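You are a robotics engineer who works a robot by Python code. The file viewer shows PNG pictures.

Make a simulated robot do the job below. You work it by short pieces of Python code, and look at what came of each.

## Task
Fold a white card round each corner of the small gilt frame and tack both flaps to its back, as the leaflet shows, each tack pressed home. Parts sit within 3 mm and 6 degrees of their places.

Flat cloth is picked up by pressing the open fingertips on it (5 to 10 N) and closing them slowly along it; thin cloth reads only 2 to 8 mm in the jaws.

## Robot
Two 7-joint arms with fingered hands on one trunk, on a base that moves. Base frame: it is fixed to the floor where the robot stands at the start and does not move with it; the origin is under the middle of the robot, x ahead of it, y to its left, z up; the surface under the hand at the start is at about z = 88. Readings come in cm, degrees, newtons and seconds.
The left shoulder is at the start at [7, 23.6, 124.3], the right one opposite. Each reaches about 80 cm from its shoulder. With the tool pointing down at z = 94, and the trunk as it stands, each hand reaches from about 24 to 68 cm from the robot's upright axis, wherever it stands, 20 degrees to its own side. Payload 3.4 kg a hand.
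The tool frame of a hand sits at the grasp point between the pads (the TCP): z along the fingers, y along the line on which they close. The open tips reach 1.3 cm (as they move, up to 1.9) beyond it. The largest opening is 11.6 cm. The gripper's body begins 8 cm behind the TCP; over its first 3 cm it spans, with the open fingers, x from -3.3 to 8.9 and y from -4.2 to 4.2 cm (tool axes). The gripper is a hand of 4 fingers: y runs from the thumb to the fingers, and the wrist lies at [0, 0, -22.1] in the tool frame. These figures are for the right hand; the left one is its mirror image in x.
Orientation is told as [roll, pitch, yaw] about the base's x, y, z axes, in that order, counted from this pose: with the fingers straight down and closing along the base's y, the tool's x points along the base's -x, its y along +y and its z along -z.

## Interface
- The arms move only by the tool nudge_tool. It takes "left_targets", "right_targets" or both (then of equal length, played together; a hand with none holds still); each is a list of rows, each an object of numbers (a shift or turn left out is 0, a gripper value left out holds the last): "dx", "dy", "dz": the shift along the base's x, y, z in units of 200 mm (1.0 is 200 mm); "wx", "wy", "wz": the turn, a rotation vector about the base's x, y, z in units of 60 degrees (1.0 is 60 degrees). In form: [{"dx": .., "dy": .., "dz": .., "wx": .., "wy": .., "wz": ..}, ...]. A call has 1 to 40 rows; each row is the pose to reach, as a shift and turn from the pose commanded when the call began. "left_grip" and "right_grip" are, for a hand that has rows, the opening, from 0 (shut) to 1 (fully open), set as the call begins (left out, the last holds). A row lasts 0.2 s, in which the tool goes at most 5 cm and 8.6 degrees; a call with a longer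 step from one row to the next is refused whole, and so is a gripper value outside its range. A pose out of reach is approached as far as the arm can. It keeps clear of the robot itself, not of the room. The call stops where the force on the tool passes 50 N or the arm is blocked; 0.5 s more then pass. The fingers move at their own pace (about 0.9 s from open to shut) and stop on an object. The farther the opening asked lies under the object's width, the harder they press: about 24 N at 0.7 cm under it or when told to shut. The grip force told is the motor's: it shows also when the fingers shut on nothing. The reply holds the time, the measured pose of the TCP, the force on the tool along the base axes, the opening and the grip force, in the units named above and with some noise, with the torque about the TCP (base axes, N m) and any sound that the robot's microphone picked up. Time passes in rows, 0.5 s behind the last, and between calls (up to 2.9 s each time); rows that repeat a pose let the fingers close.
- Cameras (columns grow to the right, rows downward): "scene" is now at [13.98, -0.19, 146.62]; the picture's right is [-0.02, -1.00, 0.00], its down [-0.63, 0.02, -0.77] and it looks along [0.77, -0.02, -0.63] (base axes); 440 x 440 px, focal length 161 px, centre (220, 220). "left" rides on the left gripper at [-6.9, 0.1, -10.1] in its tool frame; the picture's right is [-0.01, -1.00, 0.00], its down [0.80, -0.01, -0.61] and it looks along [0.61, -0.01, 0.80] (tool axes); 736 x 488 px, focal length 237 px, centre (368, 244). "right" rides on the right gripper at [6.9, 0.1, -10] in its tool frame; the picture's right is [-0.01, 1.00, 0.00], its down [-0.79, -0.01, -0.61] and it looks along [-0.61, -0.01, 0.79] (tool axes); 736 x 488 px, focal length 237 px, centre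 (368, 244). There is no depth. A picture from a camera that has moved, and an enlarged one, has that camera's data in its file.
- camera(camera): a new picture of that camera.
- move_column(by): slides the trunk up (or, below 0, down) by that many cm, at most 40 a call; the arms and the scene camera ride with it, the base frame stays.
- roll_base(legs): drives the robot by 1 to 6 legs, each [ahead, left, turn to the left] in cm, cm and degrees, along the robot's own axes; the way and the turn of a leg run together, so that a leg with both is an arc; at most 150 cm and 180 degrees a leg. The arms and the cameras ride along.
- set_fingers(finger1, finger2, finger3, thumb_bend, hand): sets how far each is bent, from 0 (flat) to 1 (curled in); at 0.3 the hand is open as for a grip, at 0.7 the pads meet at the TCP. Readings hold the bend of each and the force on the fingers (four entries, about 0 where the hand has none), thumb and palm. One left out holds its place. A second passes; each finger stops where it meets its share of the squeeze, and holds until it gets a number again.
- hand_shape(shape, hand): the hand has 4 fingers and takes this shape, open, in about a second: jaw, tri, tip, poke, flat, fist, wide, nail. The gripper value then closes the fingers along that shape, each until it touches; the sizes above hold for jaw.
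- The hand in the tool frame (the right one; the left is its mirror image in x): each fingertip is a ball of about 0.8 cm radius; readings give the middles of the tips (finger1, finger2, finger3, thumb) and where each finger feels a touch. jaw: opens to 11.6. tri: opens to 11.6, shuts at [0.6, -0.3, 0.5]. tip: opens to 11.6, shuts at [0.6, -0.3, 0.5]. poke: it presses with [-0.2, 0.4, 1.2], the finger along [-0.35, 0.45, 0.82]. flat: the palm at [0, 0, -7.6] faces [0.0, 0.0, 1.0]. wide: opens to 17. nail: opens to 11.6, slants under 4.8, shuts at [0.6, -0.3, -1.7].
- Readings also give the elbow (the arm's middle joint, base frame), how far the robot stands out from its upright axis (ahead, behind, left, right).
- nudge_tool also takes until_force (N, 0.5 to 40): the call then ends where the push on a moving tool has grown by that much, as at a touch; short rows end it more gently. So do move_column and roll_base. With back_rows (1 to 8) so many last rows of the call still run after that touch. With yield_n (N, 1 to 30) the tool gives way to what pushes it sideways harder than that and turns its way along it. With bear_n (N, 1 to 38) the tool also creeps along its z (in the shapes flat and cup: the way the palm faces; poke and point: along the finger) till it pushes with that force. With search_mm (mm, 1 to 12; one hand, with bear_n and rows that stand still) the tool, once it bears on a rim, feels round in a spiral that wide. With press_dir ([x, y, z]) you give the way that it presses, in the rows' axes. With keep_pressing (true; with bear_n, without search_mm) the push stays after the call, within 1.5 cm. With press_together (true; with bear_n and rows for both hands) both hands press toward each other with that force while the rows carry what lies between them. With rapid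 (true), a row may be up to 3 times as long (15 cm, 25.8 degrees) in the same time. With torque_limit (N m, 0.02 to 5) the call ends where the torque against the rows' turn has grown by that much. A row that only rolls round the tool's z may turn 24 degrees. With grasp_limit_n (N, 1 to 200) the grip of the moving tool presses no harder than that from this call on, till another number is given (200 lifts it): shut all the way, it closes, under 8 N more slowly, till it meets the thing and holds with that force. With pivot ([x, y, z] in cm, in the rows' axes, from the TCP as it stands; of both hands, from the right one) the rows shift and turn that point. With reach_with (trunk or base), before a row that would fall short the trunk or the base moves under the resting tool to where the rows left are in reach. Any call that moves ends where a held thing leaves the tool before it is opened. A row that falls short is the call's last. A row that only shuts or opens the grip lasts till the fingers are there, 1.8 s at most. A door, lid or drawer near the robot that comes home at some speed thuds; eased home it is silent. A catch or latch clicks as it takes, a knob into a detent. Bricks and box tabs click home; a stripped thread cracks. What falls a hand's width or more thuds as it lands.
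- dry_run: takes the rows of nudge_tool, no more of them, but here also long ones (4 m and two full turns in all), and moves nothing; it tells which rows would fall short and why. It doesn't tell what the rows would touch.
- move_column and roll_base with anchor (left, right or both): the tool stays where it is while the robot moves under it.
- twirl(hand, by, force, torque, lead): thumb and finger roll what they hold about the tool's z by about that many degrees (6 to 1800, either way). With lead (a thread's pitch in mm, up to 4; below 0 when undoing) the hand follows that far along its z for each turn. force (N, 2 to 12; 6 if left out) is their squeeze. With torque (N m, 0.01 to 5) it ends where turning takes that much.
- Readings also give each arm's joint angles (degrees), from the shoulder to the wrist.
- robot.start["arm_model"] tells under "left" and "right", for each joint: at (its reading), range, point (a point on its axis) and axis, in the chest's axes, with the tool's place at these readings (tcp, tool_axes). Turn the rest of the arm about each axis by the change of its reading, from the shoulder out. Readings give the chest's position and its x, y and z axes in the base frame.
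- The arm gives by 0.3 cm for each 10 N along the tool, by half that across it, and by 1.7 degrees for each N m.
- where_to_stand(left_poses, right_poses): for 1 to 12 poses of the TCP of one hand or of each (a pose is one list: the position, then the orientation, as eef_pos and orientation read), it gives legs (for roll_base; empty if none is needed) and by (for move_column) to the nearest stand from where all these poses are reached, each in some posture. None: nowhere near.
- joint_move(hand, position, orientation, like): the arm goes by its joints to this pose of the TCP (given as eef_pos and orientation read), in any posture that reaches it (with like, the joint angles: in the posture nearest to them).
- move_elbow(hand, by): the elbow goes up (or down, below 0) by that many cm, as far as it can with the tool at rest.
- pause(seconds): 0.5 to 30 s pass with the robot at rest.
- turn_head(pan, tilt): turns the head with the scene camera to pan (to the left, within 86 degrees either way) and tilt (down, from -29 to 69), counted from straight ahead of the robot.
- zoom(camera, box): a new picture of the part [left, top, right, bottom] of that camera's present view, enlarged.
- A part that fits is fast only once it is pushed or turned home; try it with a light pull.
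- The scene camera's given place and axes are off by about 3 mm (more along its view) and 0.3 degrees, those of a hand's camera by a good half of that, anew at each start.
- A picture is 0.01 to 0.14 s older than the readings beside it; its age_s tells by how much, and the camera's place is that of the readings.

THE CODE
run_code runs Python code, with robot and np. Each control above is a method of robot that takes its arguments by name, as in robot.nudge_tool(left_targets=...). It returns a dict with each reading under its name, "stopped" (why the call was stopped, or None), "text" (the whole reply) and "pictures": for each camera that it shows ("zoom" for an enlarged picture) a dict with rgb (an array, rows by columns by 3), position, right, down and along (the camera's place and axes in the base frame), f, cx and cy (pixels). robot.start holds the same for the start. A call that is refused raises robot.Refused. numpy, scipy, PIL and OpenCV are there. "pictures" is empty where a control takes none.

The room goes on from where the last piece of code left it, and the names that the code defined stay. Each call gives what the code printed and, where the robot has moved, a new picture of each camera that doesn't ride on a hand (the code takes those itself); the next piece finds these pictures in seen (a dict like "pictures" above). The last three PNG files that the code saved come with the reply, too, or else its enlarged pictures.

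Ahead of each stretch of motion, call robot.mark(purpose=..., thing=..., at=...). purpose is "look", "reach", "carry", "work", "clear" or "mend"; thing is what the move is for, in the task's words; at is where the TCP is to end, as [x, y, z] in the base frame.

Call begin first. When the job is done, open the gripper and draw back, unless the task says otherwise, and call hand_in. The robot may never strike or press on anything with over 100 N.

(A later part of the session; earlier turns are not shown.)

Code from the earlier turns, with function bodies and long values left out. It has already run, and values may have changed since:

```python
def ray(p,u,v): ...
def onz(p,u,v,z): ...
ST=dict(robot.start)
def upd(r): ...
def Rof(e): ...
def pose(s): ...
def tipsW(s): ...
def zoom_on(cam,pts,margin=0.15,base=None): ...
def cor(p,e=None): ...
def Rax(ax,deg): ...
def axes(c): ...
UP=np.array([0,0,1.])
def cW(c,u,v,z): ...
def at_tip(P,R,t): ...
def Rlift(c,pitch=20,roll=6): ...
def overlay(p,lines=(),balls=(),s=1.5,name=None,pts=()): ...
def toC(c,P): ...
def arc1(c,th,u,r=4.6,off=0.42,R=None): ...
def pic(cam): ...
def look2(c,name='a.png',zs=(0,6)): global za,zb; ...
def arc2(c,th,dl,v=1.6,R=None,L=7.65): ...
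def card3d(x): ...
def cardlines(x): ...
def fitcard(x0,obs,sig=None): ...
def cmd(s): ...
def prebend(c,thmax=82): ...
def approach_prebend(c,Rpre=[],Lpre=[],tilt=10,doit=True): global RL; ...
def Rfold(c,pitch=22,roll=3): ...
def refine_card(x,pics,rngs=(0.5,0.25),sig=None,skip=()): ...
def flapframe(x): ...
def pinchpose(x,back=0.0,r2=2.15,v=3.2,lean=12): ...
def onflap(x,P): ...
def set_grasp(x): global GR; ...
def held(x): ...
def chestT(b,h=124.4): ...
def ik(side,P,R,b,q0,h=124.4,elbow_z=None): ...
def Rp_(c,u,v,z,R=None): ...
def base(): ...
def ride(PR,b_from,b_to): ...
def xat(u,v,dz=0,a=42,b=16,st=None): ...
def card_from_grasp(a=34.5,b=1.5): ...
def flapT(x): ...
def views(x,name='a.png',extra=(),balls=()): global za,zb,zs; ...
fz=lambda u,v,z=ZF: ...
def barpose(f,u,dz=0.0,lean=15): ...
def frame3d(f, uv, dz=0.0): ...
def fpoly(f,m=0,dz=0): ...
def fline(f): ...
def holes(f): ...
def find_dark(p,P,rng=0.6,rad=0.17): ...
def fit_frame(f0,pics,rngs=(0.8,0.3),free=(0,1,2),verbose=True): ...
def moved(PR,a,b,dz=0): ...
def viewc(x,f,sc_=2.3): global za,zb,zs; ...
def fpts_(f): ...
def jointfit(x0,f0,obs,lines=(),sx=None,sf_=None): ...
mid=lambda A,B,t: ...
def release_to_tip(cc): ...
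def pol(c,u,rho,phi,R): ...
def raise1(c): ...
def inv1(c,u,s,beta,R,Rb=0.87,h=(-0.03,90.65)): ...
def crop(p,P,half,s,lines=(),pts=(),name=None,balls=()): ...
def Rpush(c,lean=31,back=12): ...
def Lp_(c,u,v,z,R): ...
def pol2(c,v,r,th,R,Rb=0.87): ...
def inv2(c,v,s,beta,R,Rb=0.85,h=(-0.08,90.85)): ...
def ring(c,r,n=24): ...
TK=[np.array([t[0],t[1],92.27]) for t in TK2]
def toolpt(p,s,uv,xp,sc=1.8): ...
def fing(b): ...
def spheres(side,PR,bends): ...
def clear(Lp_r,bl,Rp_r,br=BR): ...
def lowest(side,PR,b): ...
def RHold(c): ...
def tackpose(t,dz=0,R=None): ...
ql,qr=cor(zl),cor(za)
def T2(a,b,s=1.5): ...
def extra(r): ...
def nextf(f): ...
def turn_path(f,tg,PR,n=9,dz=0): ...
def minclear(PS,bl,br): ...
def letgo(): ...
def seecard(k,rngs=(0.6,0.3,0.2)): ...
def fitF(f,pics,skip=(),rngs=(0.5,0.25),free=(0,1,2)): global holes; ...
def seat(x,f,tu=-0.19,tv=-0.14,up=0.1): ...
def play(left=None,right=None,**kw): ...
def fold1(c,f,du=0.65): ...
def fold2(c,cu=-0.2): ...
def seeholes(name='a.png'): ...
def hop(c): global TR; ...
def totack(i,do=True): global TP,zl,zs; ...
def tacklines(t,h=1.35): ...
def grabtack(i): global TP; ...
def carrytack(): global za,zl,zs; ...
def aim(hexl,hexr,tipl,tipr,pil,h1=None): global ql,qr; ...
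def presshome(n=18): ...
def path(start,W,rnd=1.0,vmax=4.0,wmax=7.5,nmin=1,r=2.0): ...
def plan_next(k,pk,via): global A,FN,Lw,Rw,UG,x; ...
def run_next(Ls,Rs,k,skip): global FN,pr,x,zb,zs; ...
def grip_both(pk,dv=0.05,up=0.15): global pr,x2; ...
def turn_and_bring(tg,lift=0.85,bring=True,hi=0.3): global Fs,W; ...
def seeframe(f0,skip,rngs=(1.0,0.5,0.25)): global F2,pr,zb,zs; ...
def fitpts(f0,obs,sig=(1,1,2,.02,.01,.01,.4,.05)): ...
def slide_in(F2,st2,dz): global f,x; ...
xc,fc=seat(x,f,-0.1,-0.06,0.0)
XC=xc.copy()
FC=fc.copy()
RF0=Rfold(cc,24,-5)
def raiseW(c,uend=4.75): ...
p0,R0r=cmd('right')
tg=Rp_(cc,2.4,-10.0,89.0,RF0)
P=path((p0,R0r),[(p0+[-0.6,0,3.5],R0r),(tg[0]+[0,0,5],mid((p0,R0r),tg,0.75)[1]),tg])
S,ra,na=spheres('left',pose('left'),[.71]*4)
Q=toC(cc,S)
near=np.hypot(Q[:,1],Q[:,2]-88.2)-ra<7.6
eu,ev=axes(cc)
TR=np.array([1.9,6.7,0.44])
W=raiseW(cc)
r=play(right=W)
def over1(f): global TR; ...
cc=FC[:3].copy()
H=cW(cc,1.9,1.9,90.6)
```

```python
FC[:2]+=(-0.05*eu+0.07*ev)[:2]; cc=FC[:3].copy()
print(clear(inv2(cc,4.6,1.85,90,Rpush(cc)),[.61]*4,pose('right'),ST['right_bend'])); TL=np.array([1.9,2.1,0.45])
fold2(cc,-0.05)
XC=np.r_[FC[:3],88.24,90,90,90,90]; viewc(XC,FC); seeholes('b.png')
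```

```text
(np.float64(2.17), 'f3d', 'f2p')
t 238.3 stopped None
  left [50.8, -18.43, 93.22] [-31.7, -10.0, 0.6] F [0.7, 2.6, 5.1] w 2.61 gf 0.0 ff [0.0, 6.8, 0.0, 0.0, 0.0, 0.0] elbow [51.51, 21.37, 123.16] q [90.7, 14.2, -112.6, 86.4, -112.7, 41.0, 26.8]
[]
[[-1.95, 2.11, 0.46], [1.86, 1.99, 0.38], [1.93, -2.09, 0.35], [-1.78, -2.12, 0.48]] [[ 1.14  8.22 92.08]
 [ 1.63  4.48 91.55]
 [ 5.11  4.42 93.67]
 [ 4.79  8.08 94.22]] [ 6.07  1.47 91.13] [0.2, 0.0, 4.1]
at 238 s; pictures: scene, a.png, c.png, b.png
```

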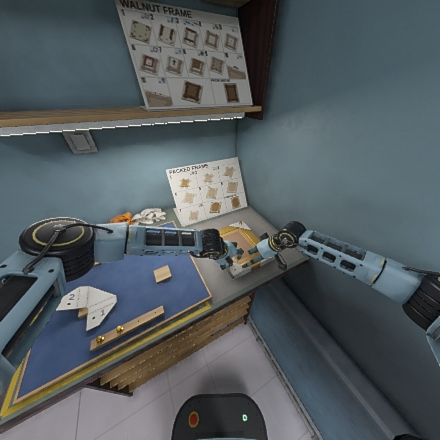

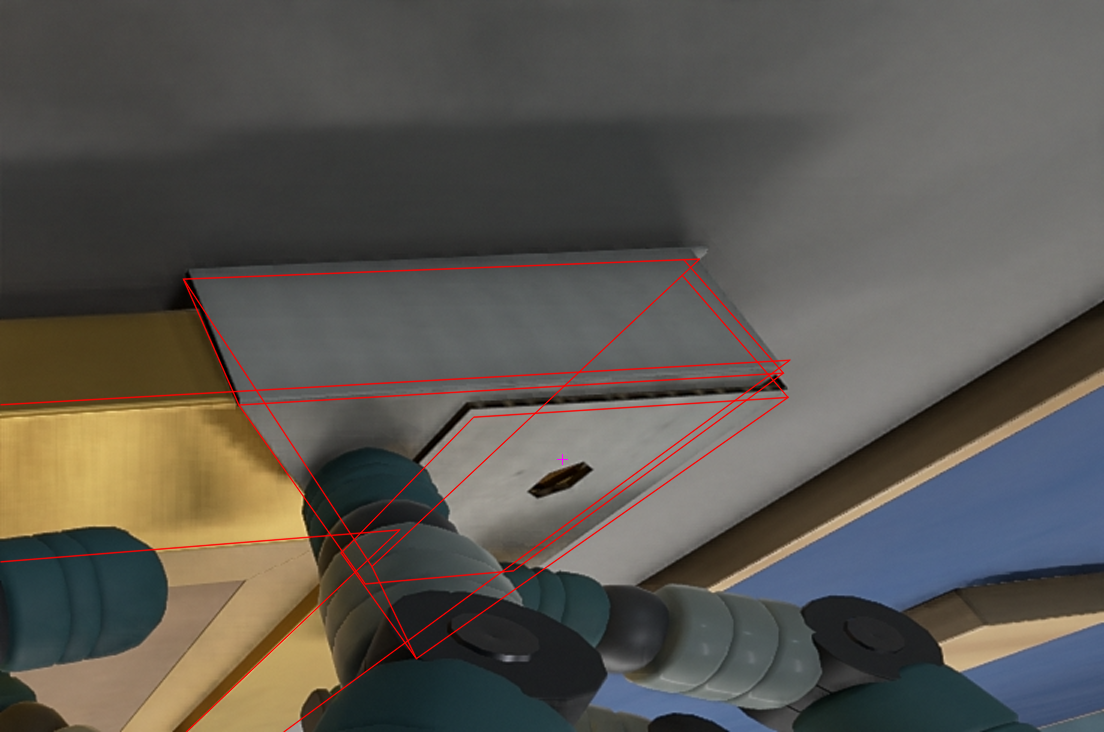

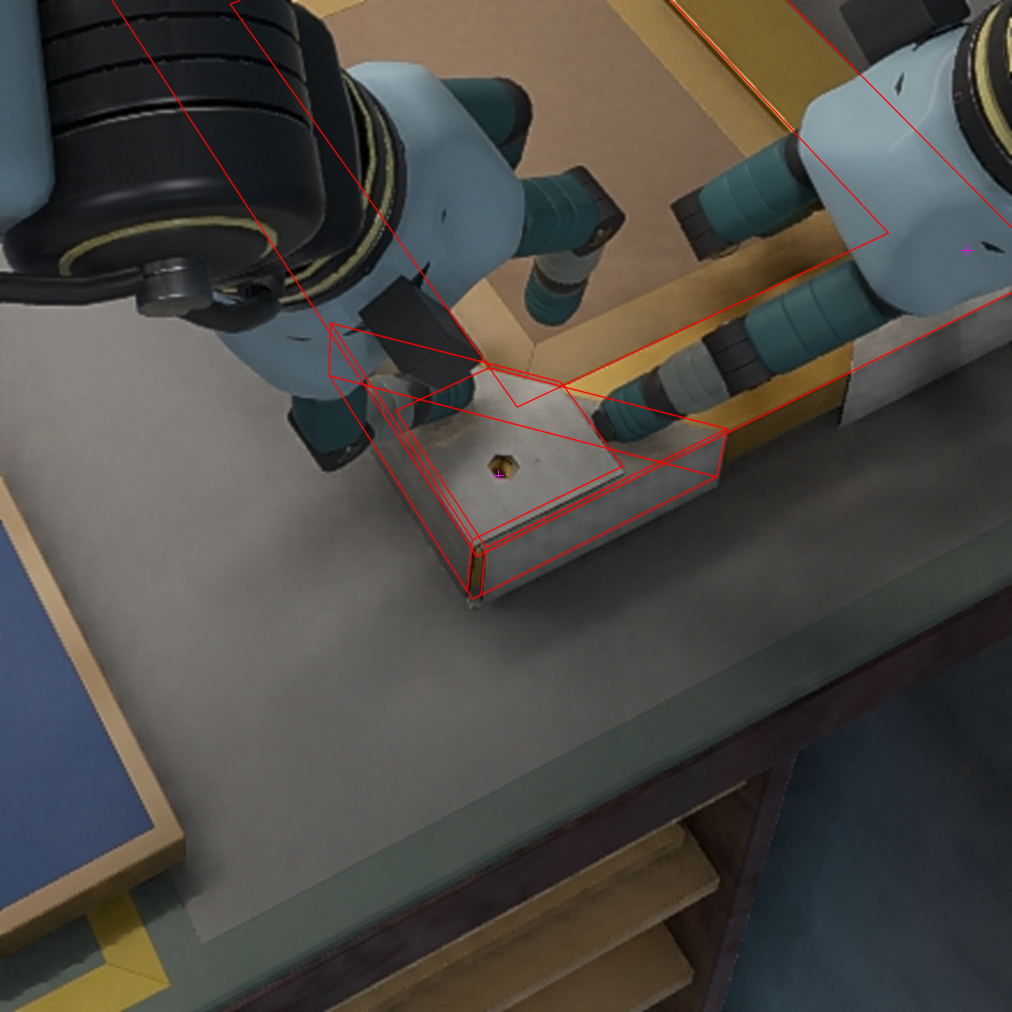

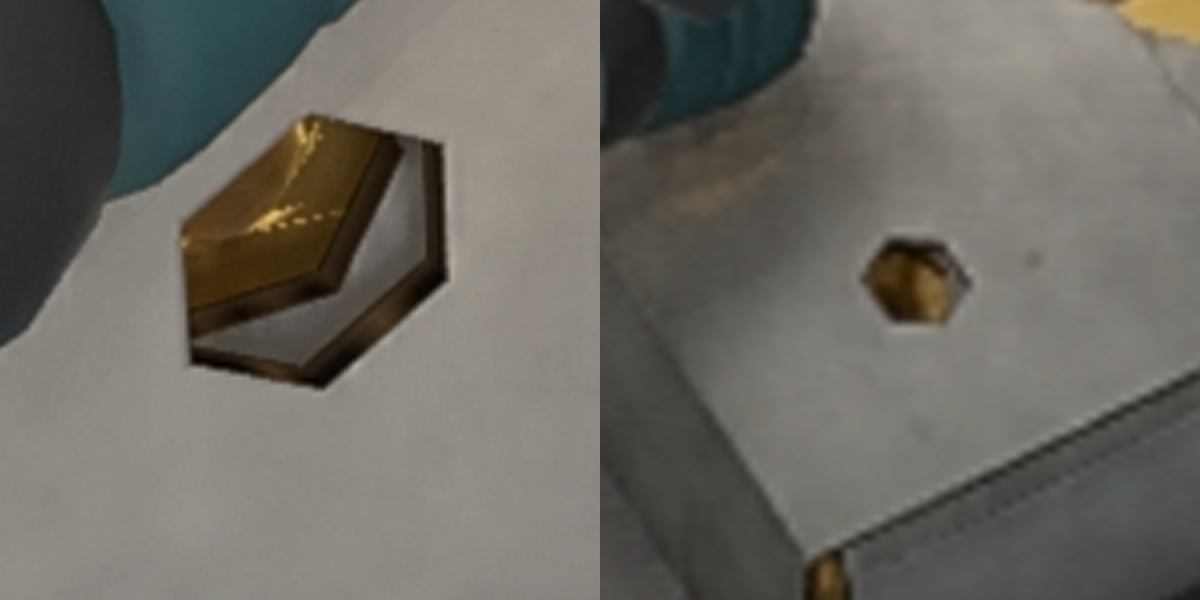

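```python
hop(cc)
t=toC(cc,tipsW('right')[0])
if 3.9<t[0]<4.7 and ST['right_wrist_force'][2]>2.5: totack(1)
else: viewc(XC,FC)
```

```text
(np.float64(1.38), 'f3d', 'f2p') (np.float64(1.44), 'f3d', 'f2p')
t 240.3 stopped None
  right [45.71, -26.6, 91.4] [10.3, -26.3, -21.7] F [0.2, -5.1, 12.1] w 3.44 gf 5.5 ff [11.5, 0.0, 0.0, 0.0, 0.1, 0.1] elbow [5.68, -33.25, 115.5] q [62.5, 49.2, -79.0, 100.1, -118.8, 56.5, 130.4]
   miss right [-0.02 -0.09  0.31] 1.23
    ["right joints allow a turn about the tool's z of: [80.0, -320.0]"]
[[ 4.53  1.86 91.26]
 [11.08  3.99 92.  ]
 [13.01  3.61 91.69]
 [ 8.87 -0.21 92.93]] [1.91, 6.77, 0.43] [1.9, 1.3, 8.1]
14 rows: every row is in reach
left fingertips at the last pose, as now bent (base frame): [[51.9, 27.0, 93.7], [48.4, 25.6, 93.6], [49.8, 21.8, 93.7], [53.3, 23.1, 93.7]]
t 244.3 stopped None
  left [50.81, 24.53, 94.0] [-0.2, 0.0, 20.2] F [0.4, 0.1, 0.6] w 2.62 gf 0.1 ff [0.1, 0.0, 0.1, 0.1, 0.1, 0.1] elbow [43.77, 53.12, 123.55] q [106.4, 88.2, -124.3, 136.2, -102.8, 77.2, 11.9]
   miss left [-0.16  0.17 -0.33] 0.28
    ["left joints allow a turn about the tool's z of: [180.0, -160.0]"]
[[-1.86, 2.09, 0.43], [1.91, 2.06, 0.49], [1.93, -2.09, 0.35], [-1.78, -2.12, 0.48]] [-0.3, -3.0, 9.5] [[51.83 27.13 93.56]
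 [48.31 25.8  93.5 ]
 [49.72 21.9  93.66]
 [53.21 23.15 93.53]]
at 244 s; pictures: scene, a.png, b.png, c.png
```

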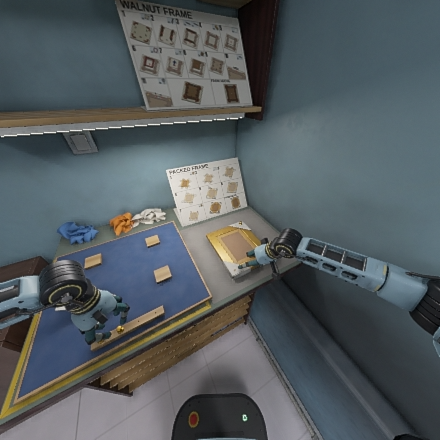

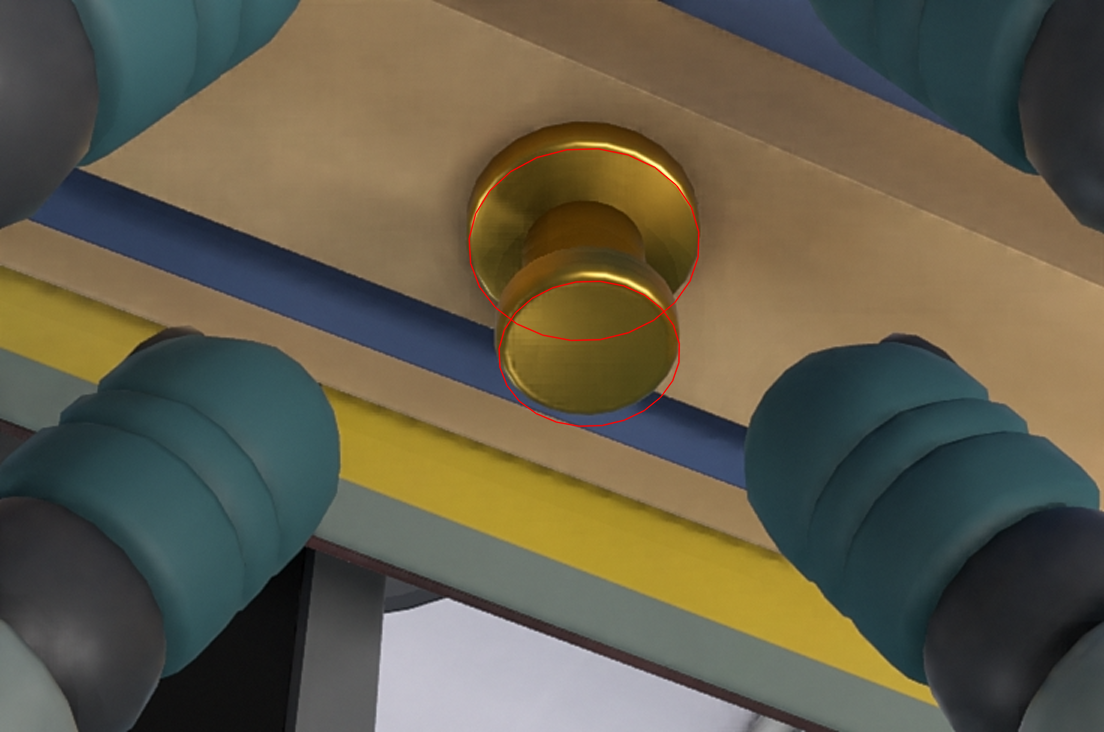

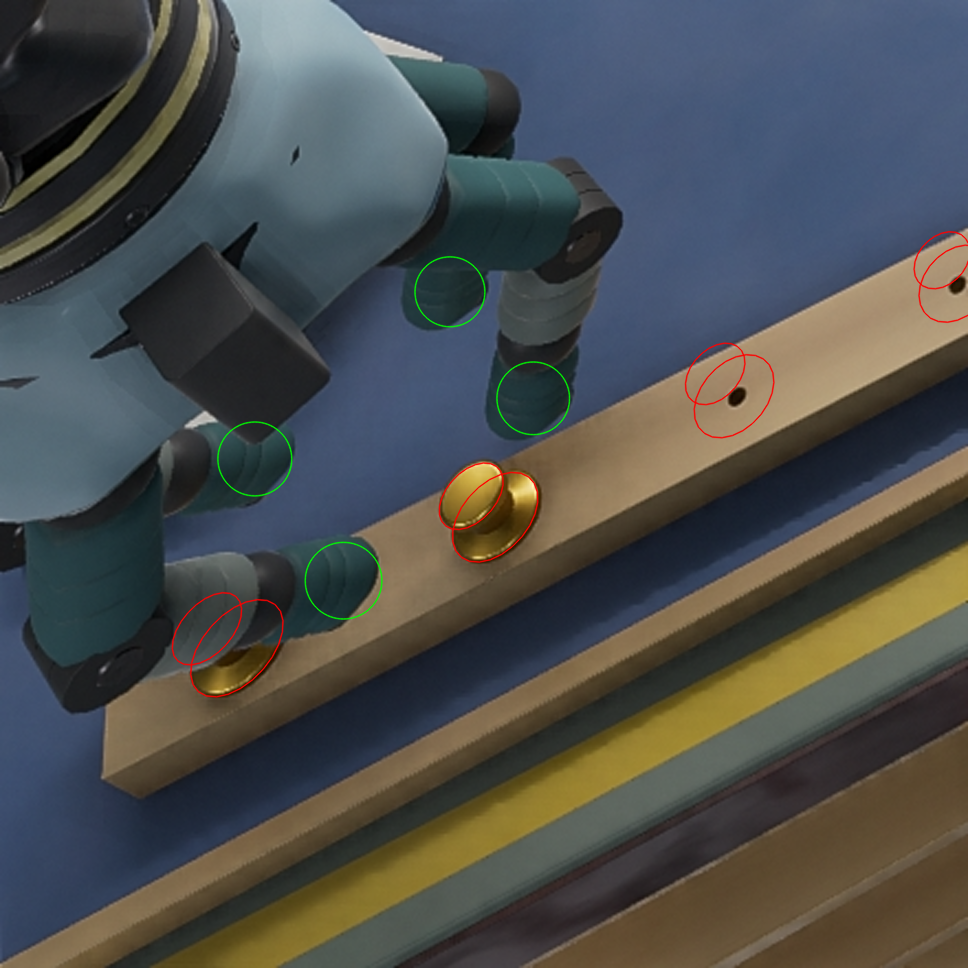

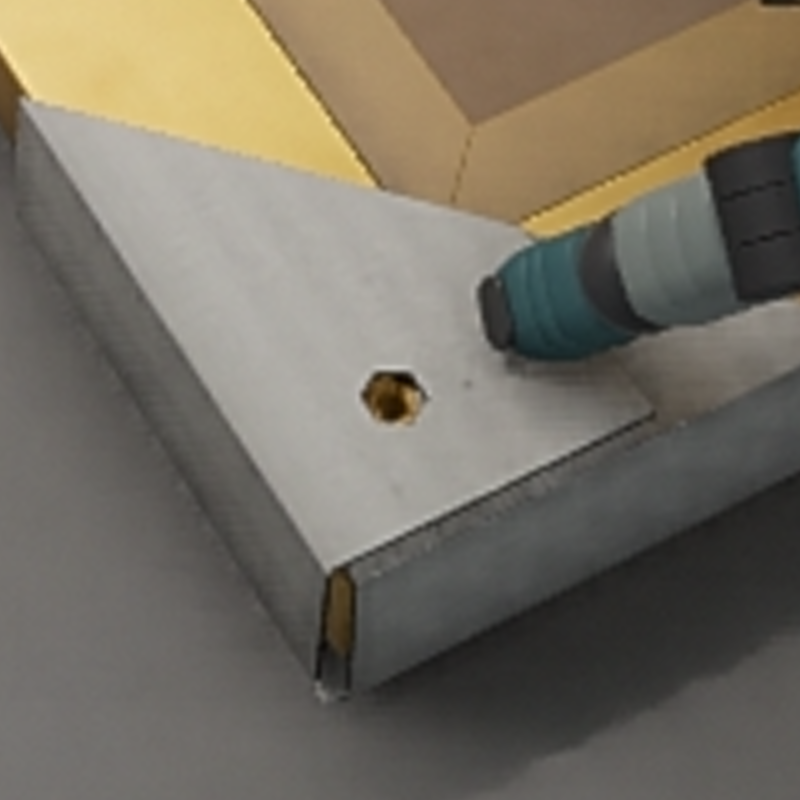

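```python
TK[1][:2]+=[0.06,0.03]
grabtack(1); ft=np.array(ST['left_fingertips'])
if 1.8<ft[1,1]-ft[2,1]<2.4 and min(ST['left_finger forces'][1:3])>4: carrytack()
```

```text
shift [ 0.25 -0.11 -1.78]
t 245.4 stopped None
  left [51.16, 24.3, 92.35] [-0.2, 0.1, 20.2] F [0.5, -0.2, -0.3] w 2.62 gf 0.0 ff [0.0, 0.0, 0.1, 0.0, 0.1, 0.0] elbow [44.54, 52.74, 123.76] q [103.9, 86.1, -125.6, 134.3, -104.8, 73.8, 12.7]
   miss left [-0.07  0.05 -0.2 ] 0.3
    ["left joints allow a turn about the tool's z of: [180.0, -160.0]"]
t 247.1 stopped None
  left [51.18, 24.31, 92.34] [-0.2, 0.1, 20.2] F [0.2, 0.2, -1.0] w 0.11 gf 16.2 ff [0.0, 13.8, 14.3, 0.1, 0.1, 0.1] elbow [44.4, 52.77, 123.35] q [103.9, 86.1, -125.6, 134.3, -104.9, 73.8, 12.7]
[[-1.87, 0.52, 0.41], [1.88, 0.88, 0.41], [1.92, -0.93, 0.41], [-1.83, -0.37, 0.32]] [None, [1.97, 0.54, 0.38], [1.97, -0.66, 0.31], None]
(np.float64(2.03), 'f2d', 'f1d')
15 rows: every row is in reach
left fingertips at the last pose, as now bent (base frame): [[46.3, -13.1, 94.2], [45.6, -16.8, 94.2], [47.5, -17.0, 94.2], [47.3, -13.3, 94.3]]
t 251.6 stopped None
  left [46.7, -15.04, 94.49] [-0.2, -0.1, 84.3] F [-0.2, 0.3, -1.1] w 0.13 gf 15.9 ff [0.0, 14.9, 15.0, 0.0, 0.1, 0.1] elbow [47.52, 14.63, 123.76] q [91.2, -1.1, -105.9, 65.1, -82.3, 76.2, 91.8]
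   miss left [-0.12  0.03 -0.27] 0.28
    ["left joints allow a turn about the tool's z of: [260.0, -80.0]"]
[[-1.87, 0.52, 0.41], [1.88, 0.88, 0.41], [1.9, -0.93, 0.38], [-1.83, -0.37, 0.32]] [0.3, -0.3, 6.6] [[-1.89  1.28 94.08]
 [ 1.86  0.93 94.07]
 [ 1.87  2.74 94.11]
 [-1.85  2.17 94.17]]
at 252 s; pictures: scene, a.png, b.png, c.png
```

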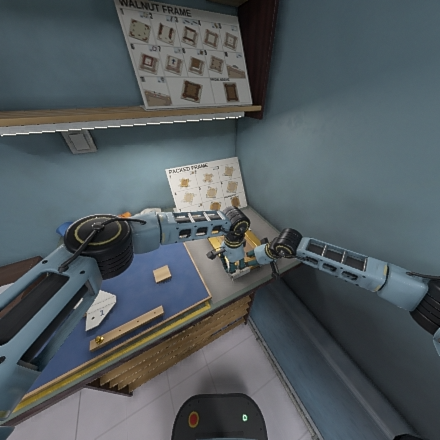

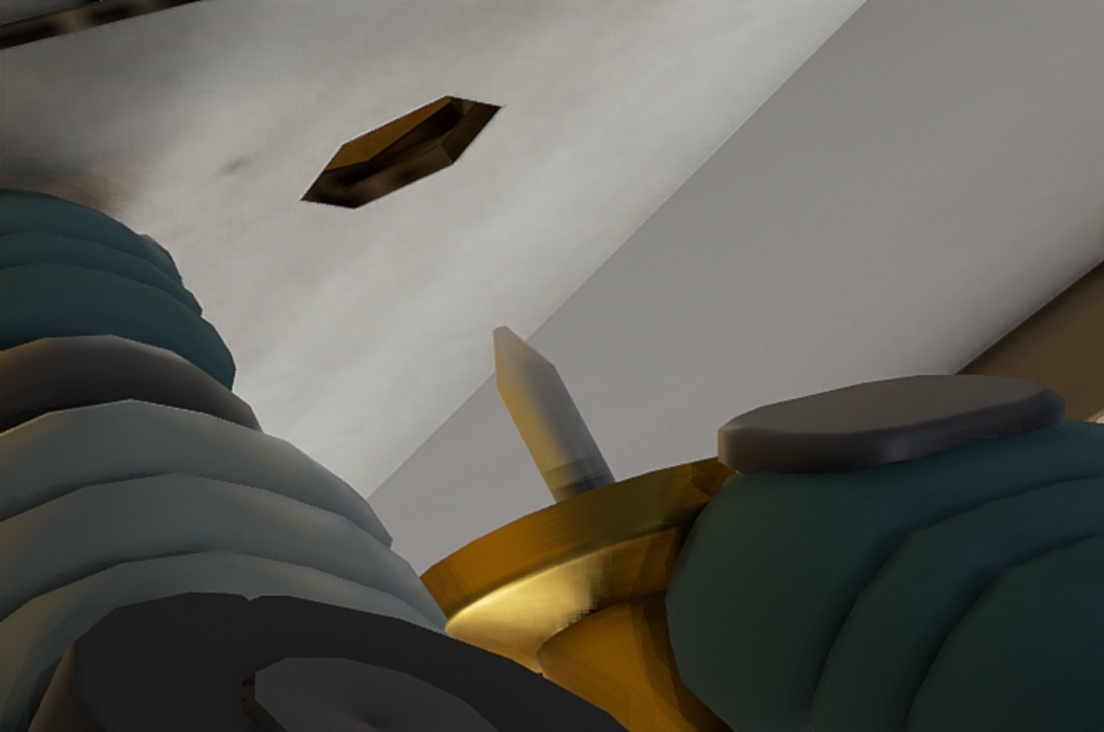

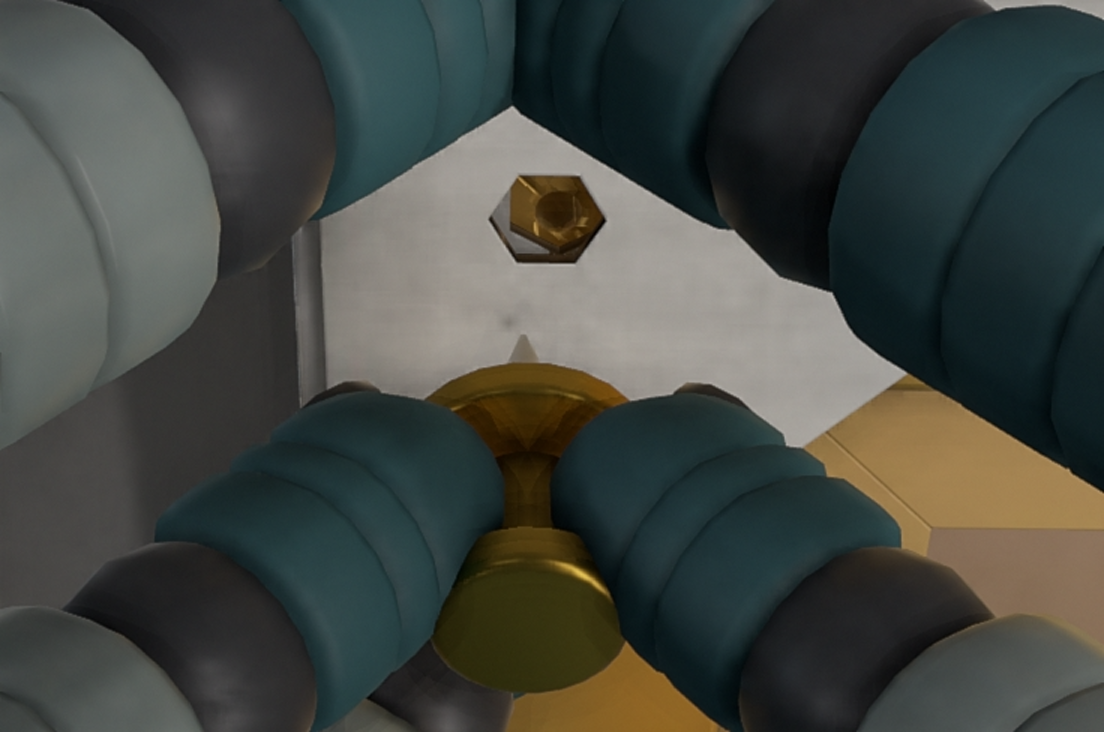

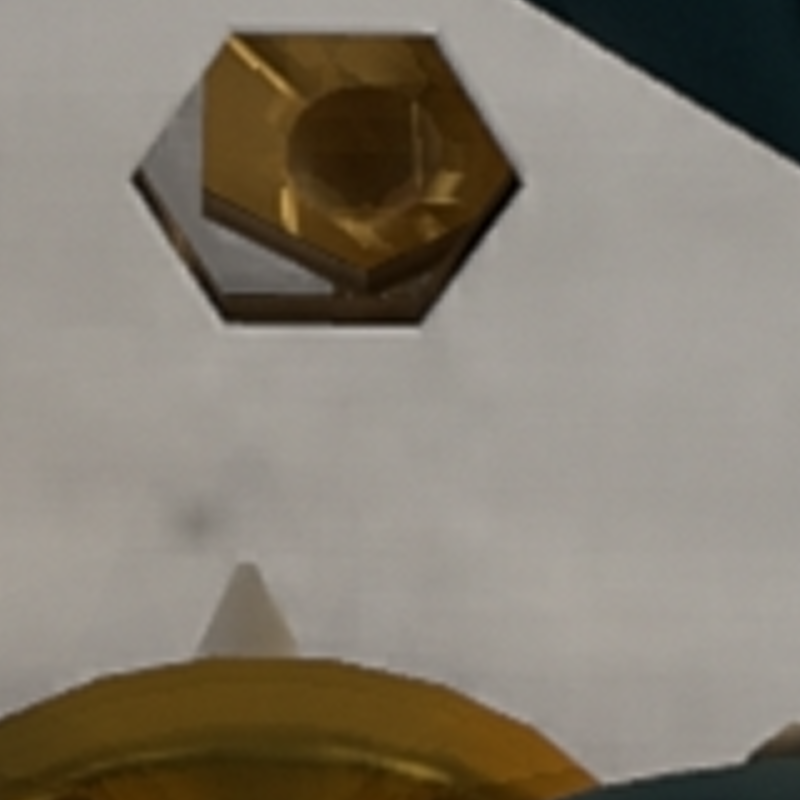

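```python
hx_,tp_,pi_=aim((547,219),(402,152),(524,336),(503,327),(557,211),(558,208))
print(pi_-hx_,pi_-tp_)
def pindir(tipr,baser):
    eu,ev=axes(cc); tip=cW(cc,*tp_); out=[]
    for uv in (tipr,baser):
        o,d=ray(qr,uv[0]/1.5,uv[1]/1.5); out.append(toC(cc,o+d*((tip-o)@ev)/(d@ev)))
    d=out[1]-out[0]; return np.degrees(np.arctan2(d[0],d[2]))
tilt=pindir((503,327),(585,490)); print('tilt',tilt)
print([toC(cc,onz(ql,528/1.5,628/1.5,tp_[2]+h))-tp_ for h in (2.7,2.8,2.9)])
```

```text
hex2 [ 1.55  1.73 90.81] [0.15 0.15] tip [ 1.79  1.54 92.05] [0.14 0.14] pilot [ 1.76  1.82 90.34] hex1 [ 1.57  1.82 90.61]
[ 0.21  0.09 -0.47] [-0.03  0.28 -1.71]
tilt 6.576449002360604
[array([0.4, 0. , 2.7]), array([ 0.31, -0.  ,  2.8 ]), array([ 0.22, -0.01,  2.9 ])]
at 252 s; pictures: none, as the robot has not moved
```

```python
def insert(tp_,aimuv,tilt=0.0,zend=89.72):
    eu,ev=axes(cc); p0,R0l=cmd('left'); tip=cW(cc,*tp_); sh=eu*(aimuv[0]-tp_[0])+ev*(aimuv[1]-tp_[1])
    def at(t,z):
        Rt=Rax(ev,-tilt*t); return tip+Rt@(p0-tip)+sh*t+UP*(z-tp_[2]),Rt@R0l
    Ls=[at(0.6,tp_[2]-0.2),at(1,tp_[2]-0.55)]+[at(1,z) for z in np.linspace(91.1,zend,5)]
    robot.mark(purpose='work',thing='tack',at=list(map(float,Ls[-1][0])))
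    print(clear(Ls[-1],[.72,.68,.7,.72],pose('right'),ST['right_bend']))
    r=play(Ls,until_force=8); print('left to go',pose('left')[0][2]-Ls[-1][0][2],r['right_wrist_force'])
    return r,pose('left')[0][2]-Ls[-1][0][2]
r,rest=insert(tp_,(1.70,1.81),6.0,89.65)
Hm=cW(cc,2,2,91.3); overlay(zoom_on('right',[Hm],0),s=1.5,name='c.png')
if not r['stopped'] or rest<0.35:
    ok=presshome(); overlay(zoom_on('right',[Hm],0),s=1.5,name='a.png'); overlay(zoom_on('left',[Hm],0),s=1.5,name='b.png')
```

```text
(np.float64(1.58), 'f2d', 'f1d')
t 253.7 stopped None
  left [47.08, -14.67, 91.89] [0.1, 5.6, 84.2] F [-2.2, -0.7, -0.1] w 0.13 gf 16.0 ff [0.0, 15.7, 14.7, 0.0, 0.0, 0.0] elbow [48.8, 17.03, 122.92] q [89.8, 4.1, -108.4, 71.5, -84.5, 66.8, 93.4]
[]
left to go -0.2726218737323052 [1.6, -1.1, 5.7]
t 255.0 stopped None
  left [47.13, -14.72, 91.82] [0.0, 6.4, 84.4] F [-1.0, 3.0, 18.5] w 0.18 gf 15.2 ff [0.0, 26.8, 24.4, 0.1, 0.1, 0.0] elbow [49.05, 16.52, 122.8] q [89.4, 4.2, -108.4, 71.3, -84.9, 65.9, 93.2]
  right [45.73, -26.41, 91.11] [9.9, -26.3, -21.5] F [1.2, -2.0, 5.3] w 3.65 gf 2.8 ff [5.5, 0.1, 0.1, 0.1, 0.0, 0.1] elbow [6.14, -32.89, 115.29] q [62.7, 49.0, -79.2, 100.1, -119.4, 56.9, 130.9]
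down 0.07000000000000739 []
at 255 s; pictures: scene, c.png, a.png, b.png
```

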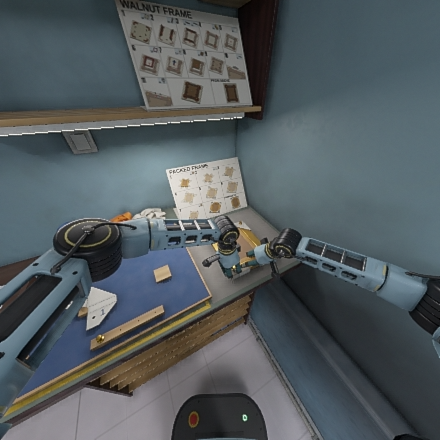

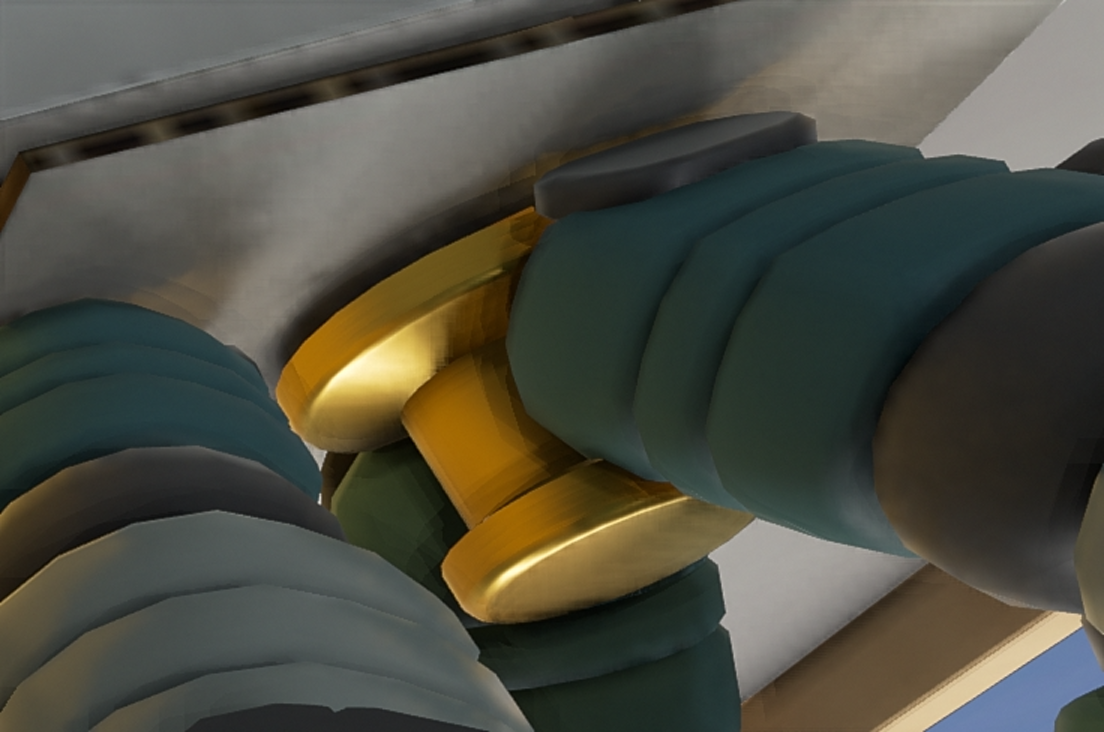

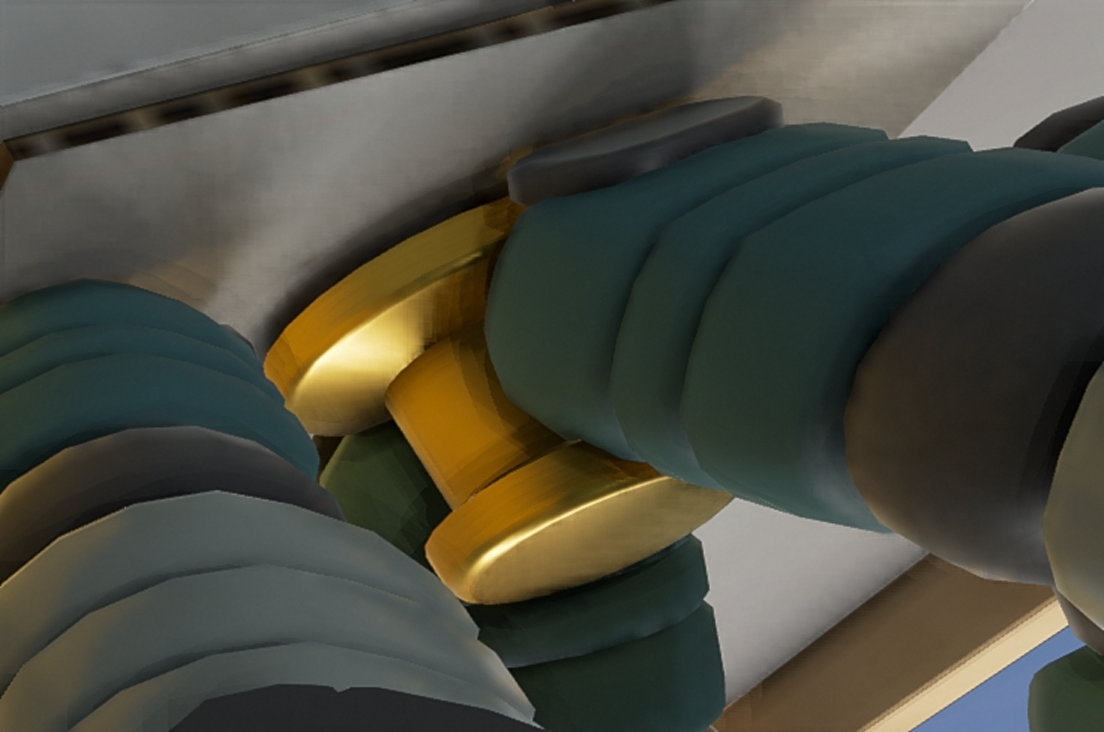

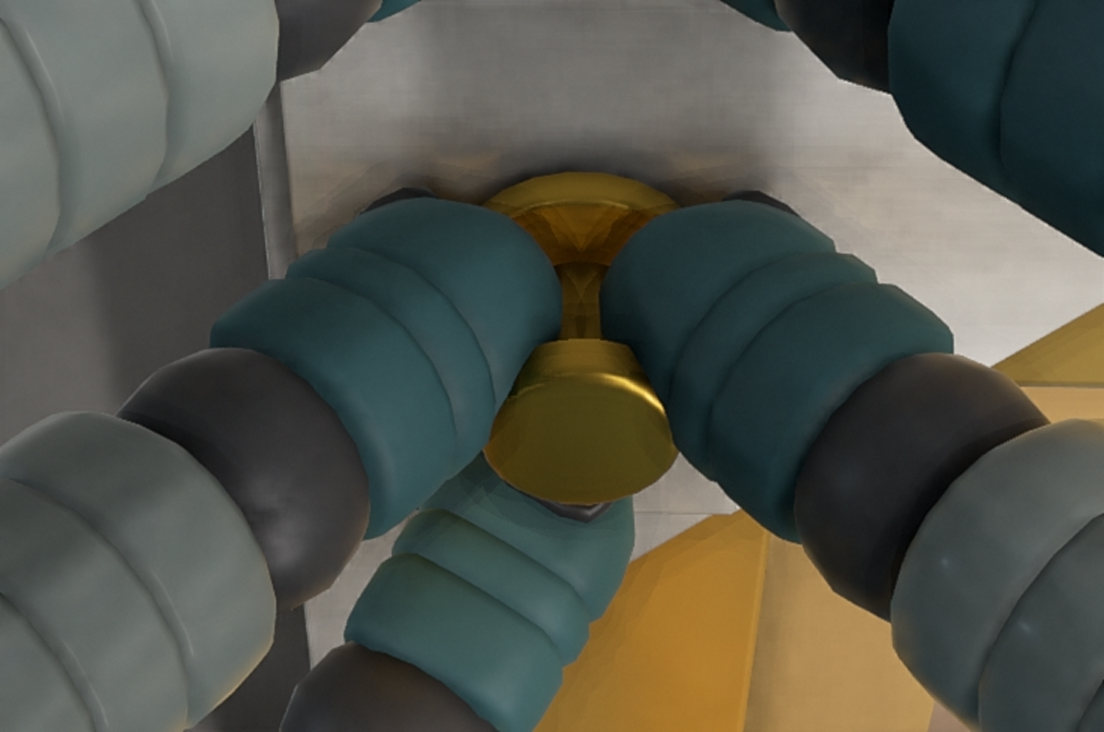

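```python
eu,ev=axes(cc); tw=tipsW('left'); c=(tw[1]+tw[2])/2; print(toC(cc,c))
l0=cmd('left'); pl0=pose('left'); RT=Rof([0,0,cc[2]+90]); TP=np.array([1.9,0,0.41])
tgt=at_tip(np.r_[(c+eu*0.22)[:2],c[2]+0.25],RT,TP)
Ls=[(l0[0]+UP*0.55,l0[1]),mid((l0[0]+UP*0.7,l0[1]),tgt,0.5),tgt]
robot.mark(purpose='mend',thing='tack',at=list(map(float,tgt[0])))
r=play(Ls,left_grip=0.14); print(toC(cc,tipsW('left')))
zl=zoom_on('left',[Hm],0); za=zoom_on('right',[Hm],0); overlay(za,s=1.5,name='a.png'); overlay(zl,s=1.5,name='b.png');
```

```text
[ 1.54  2.23 91.73]
t 256.3 stopped None
  left [47.16, -14.85, 92.16] [0.1, 0.0, 84.0] F [-0.3, -1.2, 1.5] w 1.69 gf 0.1 ff [0.0, 0.1, 1.7, 0.0, 0.0, 0.1] elbow [47.11, 14.71, 122.99] q [89.3, -1.7, -108.4, 63.0, -82.1, 73.3, 90.1]
[]
[[-2.16  0.64 91.76]
 [ 1.62  0.44 91.65]
 [ 1.6   3.91 91.71]
 [-2.03  3.88 91.72]]
at 256 s; pictures: scene, a.png, b.png
```

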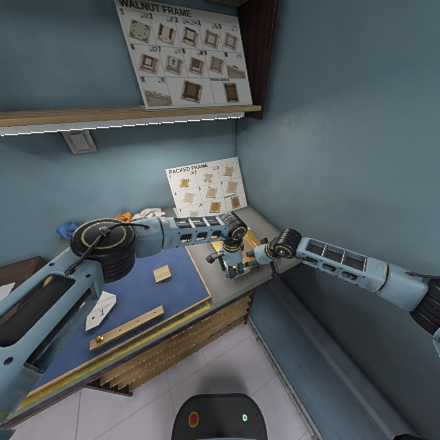

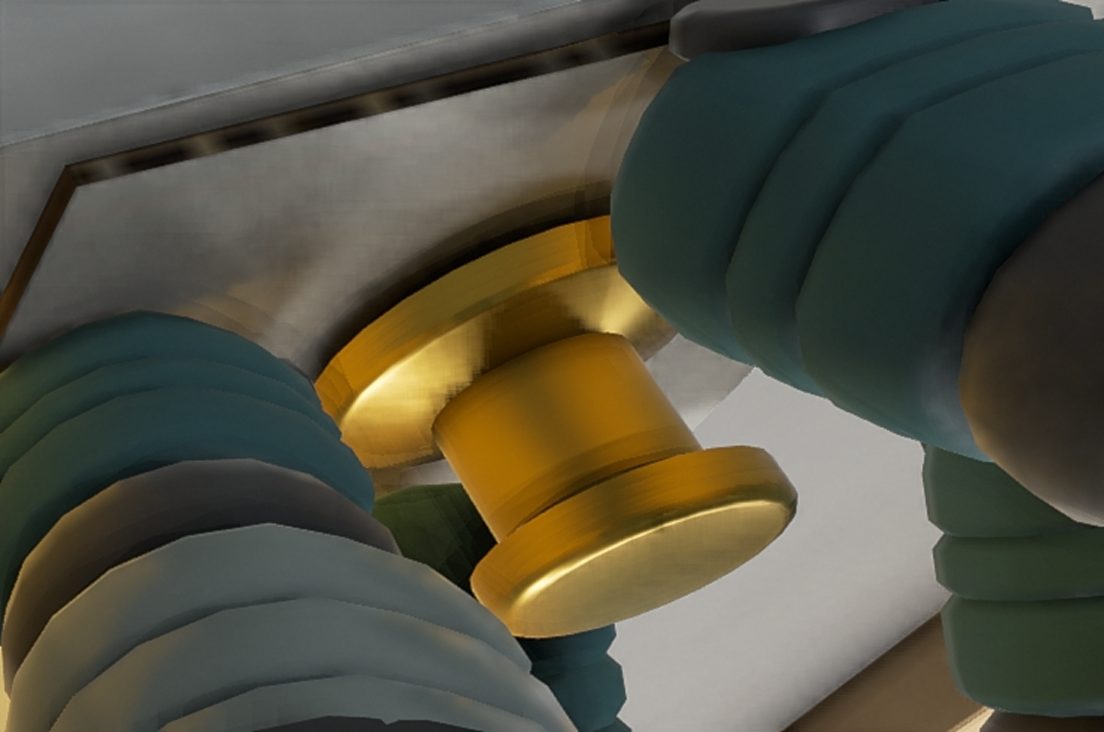

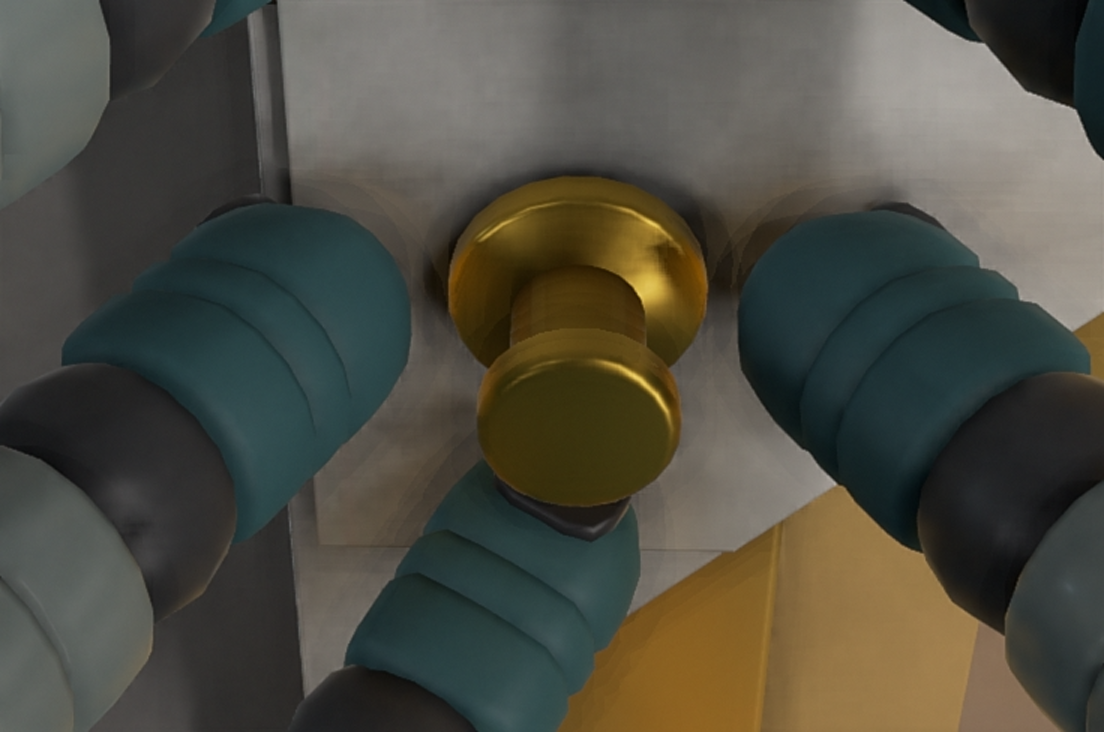

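```python
ql=cor(zl); a_=toC(cc,onz(ql,578/1.5,283/1.5,91.1)); b_=toC(cc,onz(ql,579/1.5,432/1.5,92.4)); print(a_,b_)
tw=toC(cc,tipsW('left')); c=(tw[1]+tw[2])/2; tk=(a_+b_)/2; d=np.array([tk[0]+0.17-c[0],(tk[1]+0.1-c[1])*0.5,0.17]); print(c,d)
d[0]=np.clip(d[0],0,0.45)
l0=cmd('left'); tg=(l0[0]+eu*d[0]+ev*d[1]+UP*d[2],l0[1])
robot.mark(purpose='mend',thing='tack',at=list(map(float,tg[0])))
r=play([(l0[0]+UP*0.2+eu*d[0]*0.4,l0[1]),tg])
r=upd(robot.nudge_tool(left_targets=[{}],left_grip=0.0,grasp_limit_n=16)); print(r['left_fingertips'],toC(cc,tipsW('left')))
ok=presshome(20); overlay(zoom_on('right',[Hm],0),s=1.5,name='a.png'); overlay(zoom_on('left',[Hm],0),s=1.5,name='b.png');
```

```text
[ 1.56  1.9  91.1 ] [ 1.72  1.9  92.4 ]
[ 1.61  2.17 91.68] [ 0.2  -0.09  0.17]
t 257.4 stopped None
  left [46.94, -15.11, 92.21] [0.0, -0.2, 84.1] F [-0.7, -0.2, 0.9] w 1.49 gf 0.1 ff [0.0, 0.0, 0.0, 0.0, 0.0, 0.0] elbow [46.99, 14.28, 122.84] q [89.3, -2.3, -108.3, 62.4, -82.0, 73.6, 90.1]
[]
[[-1.9, 0.82, 0.53], [1.88, 1.0, 0.38], [1.91, -1.22, 0.46], [-1.77, -0.48, 0.51]] [[-1.89  1.21 91.67]
 [ 1.89  1.03 91.8 ]
 [ 1.92  3.25 91.72]
 [-1.76  2.51 91.69]]
t 260.7 stopped None
  left [46.83, -15.06, 92.08] [-0.2, 0.5, 84.0] F [-1.3, 1.1, 17.4] w 0.0 gf 16.1 ff [0.1, 25.7, 23.6, 0.1, 0.0, 0.1] elbow [47.06, 14.84, 122.64] q [88.9, -2.1, -108.4, 62.3, -82.4, 72.7, 90.0]
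  right [45.8, -26.44, 91.12] [9.7, -26.4, -21.4] F [0.6, -1.1, 5.3] w 3.74 gf 2.5 ff [4.1, 0.0, 0.8, 0.0, 0.0, 0.0] elbow [6.21, -32.92, 114.84] q [62.7, 48.9, -79.3, 100.2, -119.5, 56.9, 130.9]
down 0.10999999999999943 ['heard: snap']
at 261 s; pictures: scene, a.png, b.png
```

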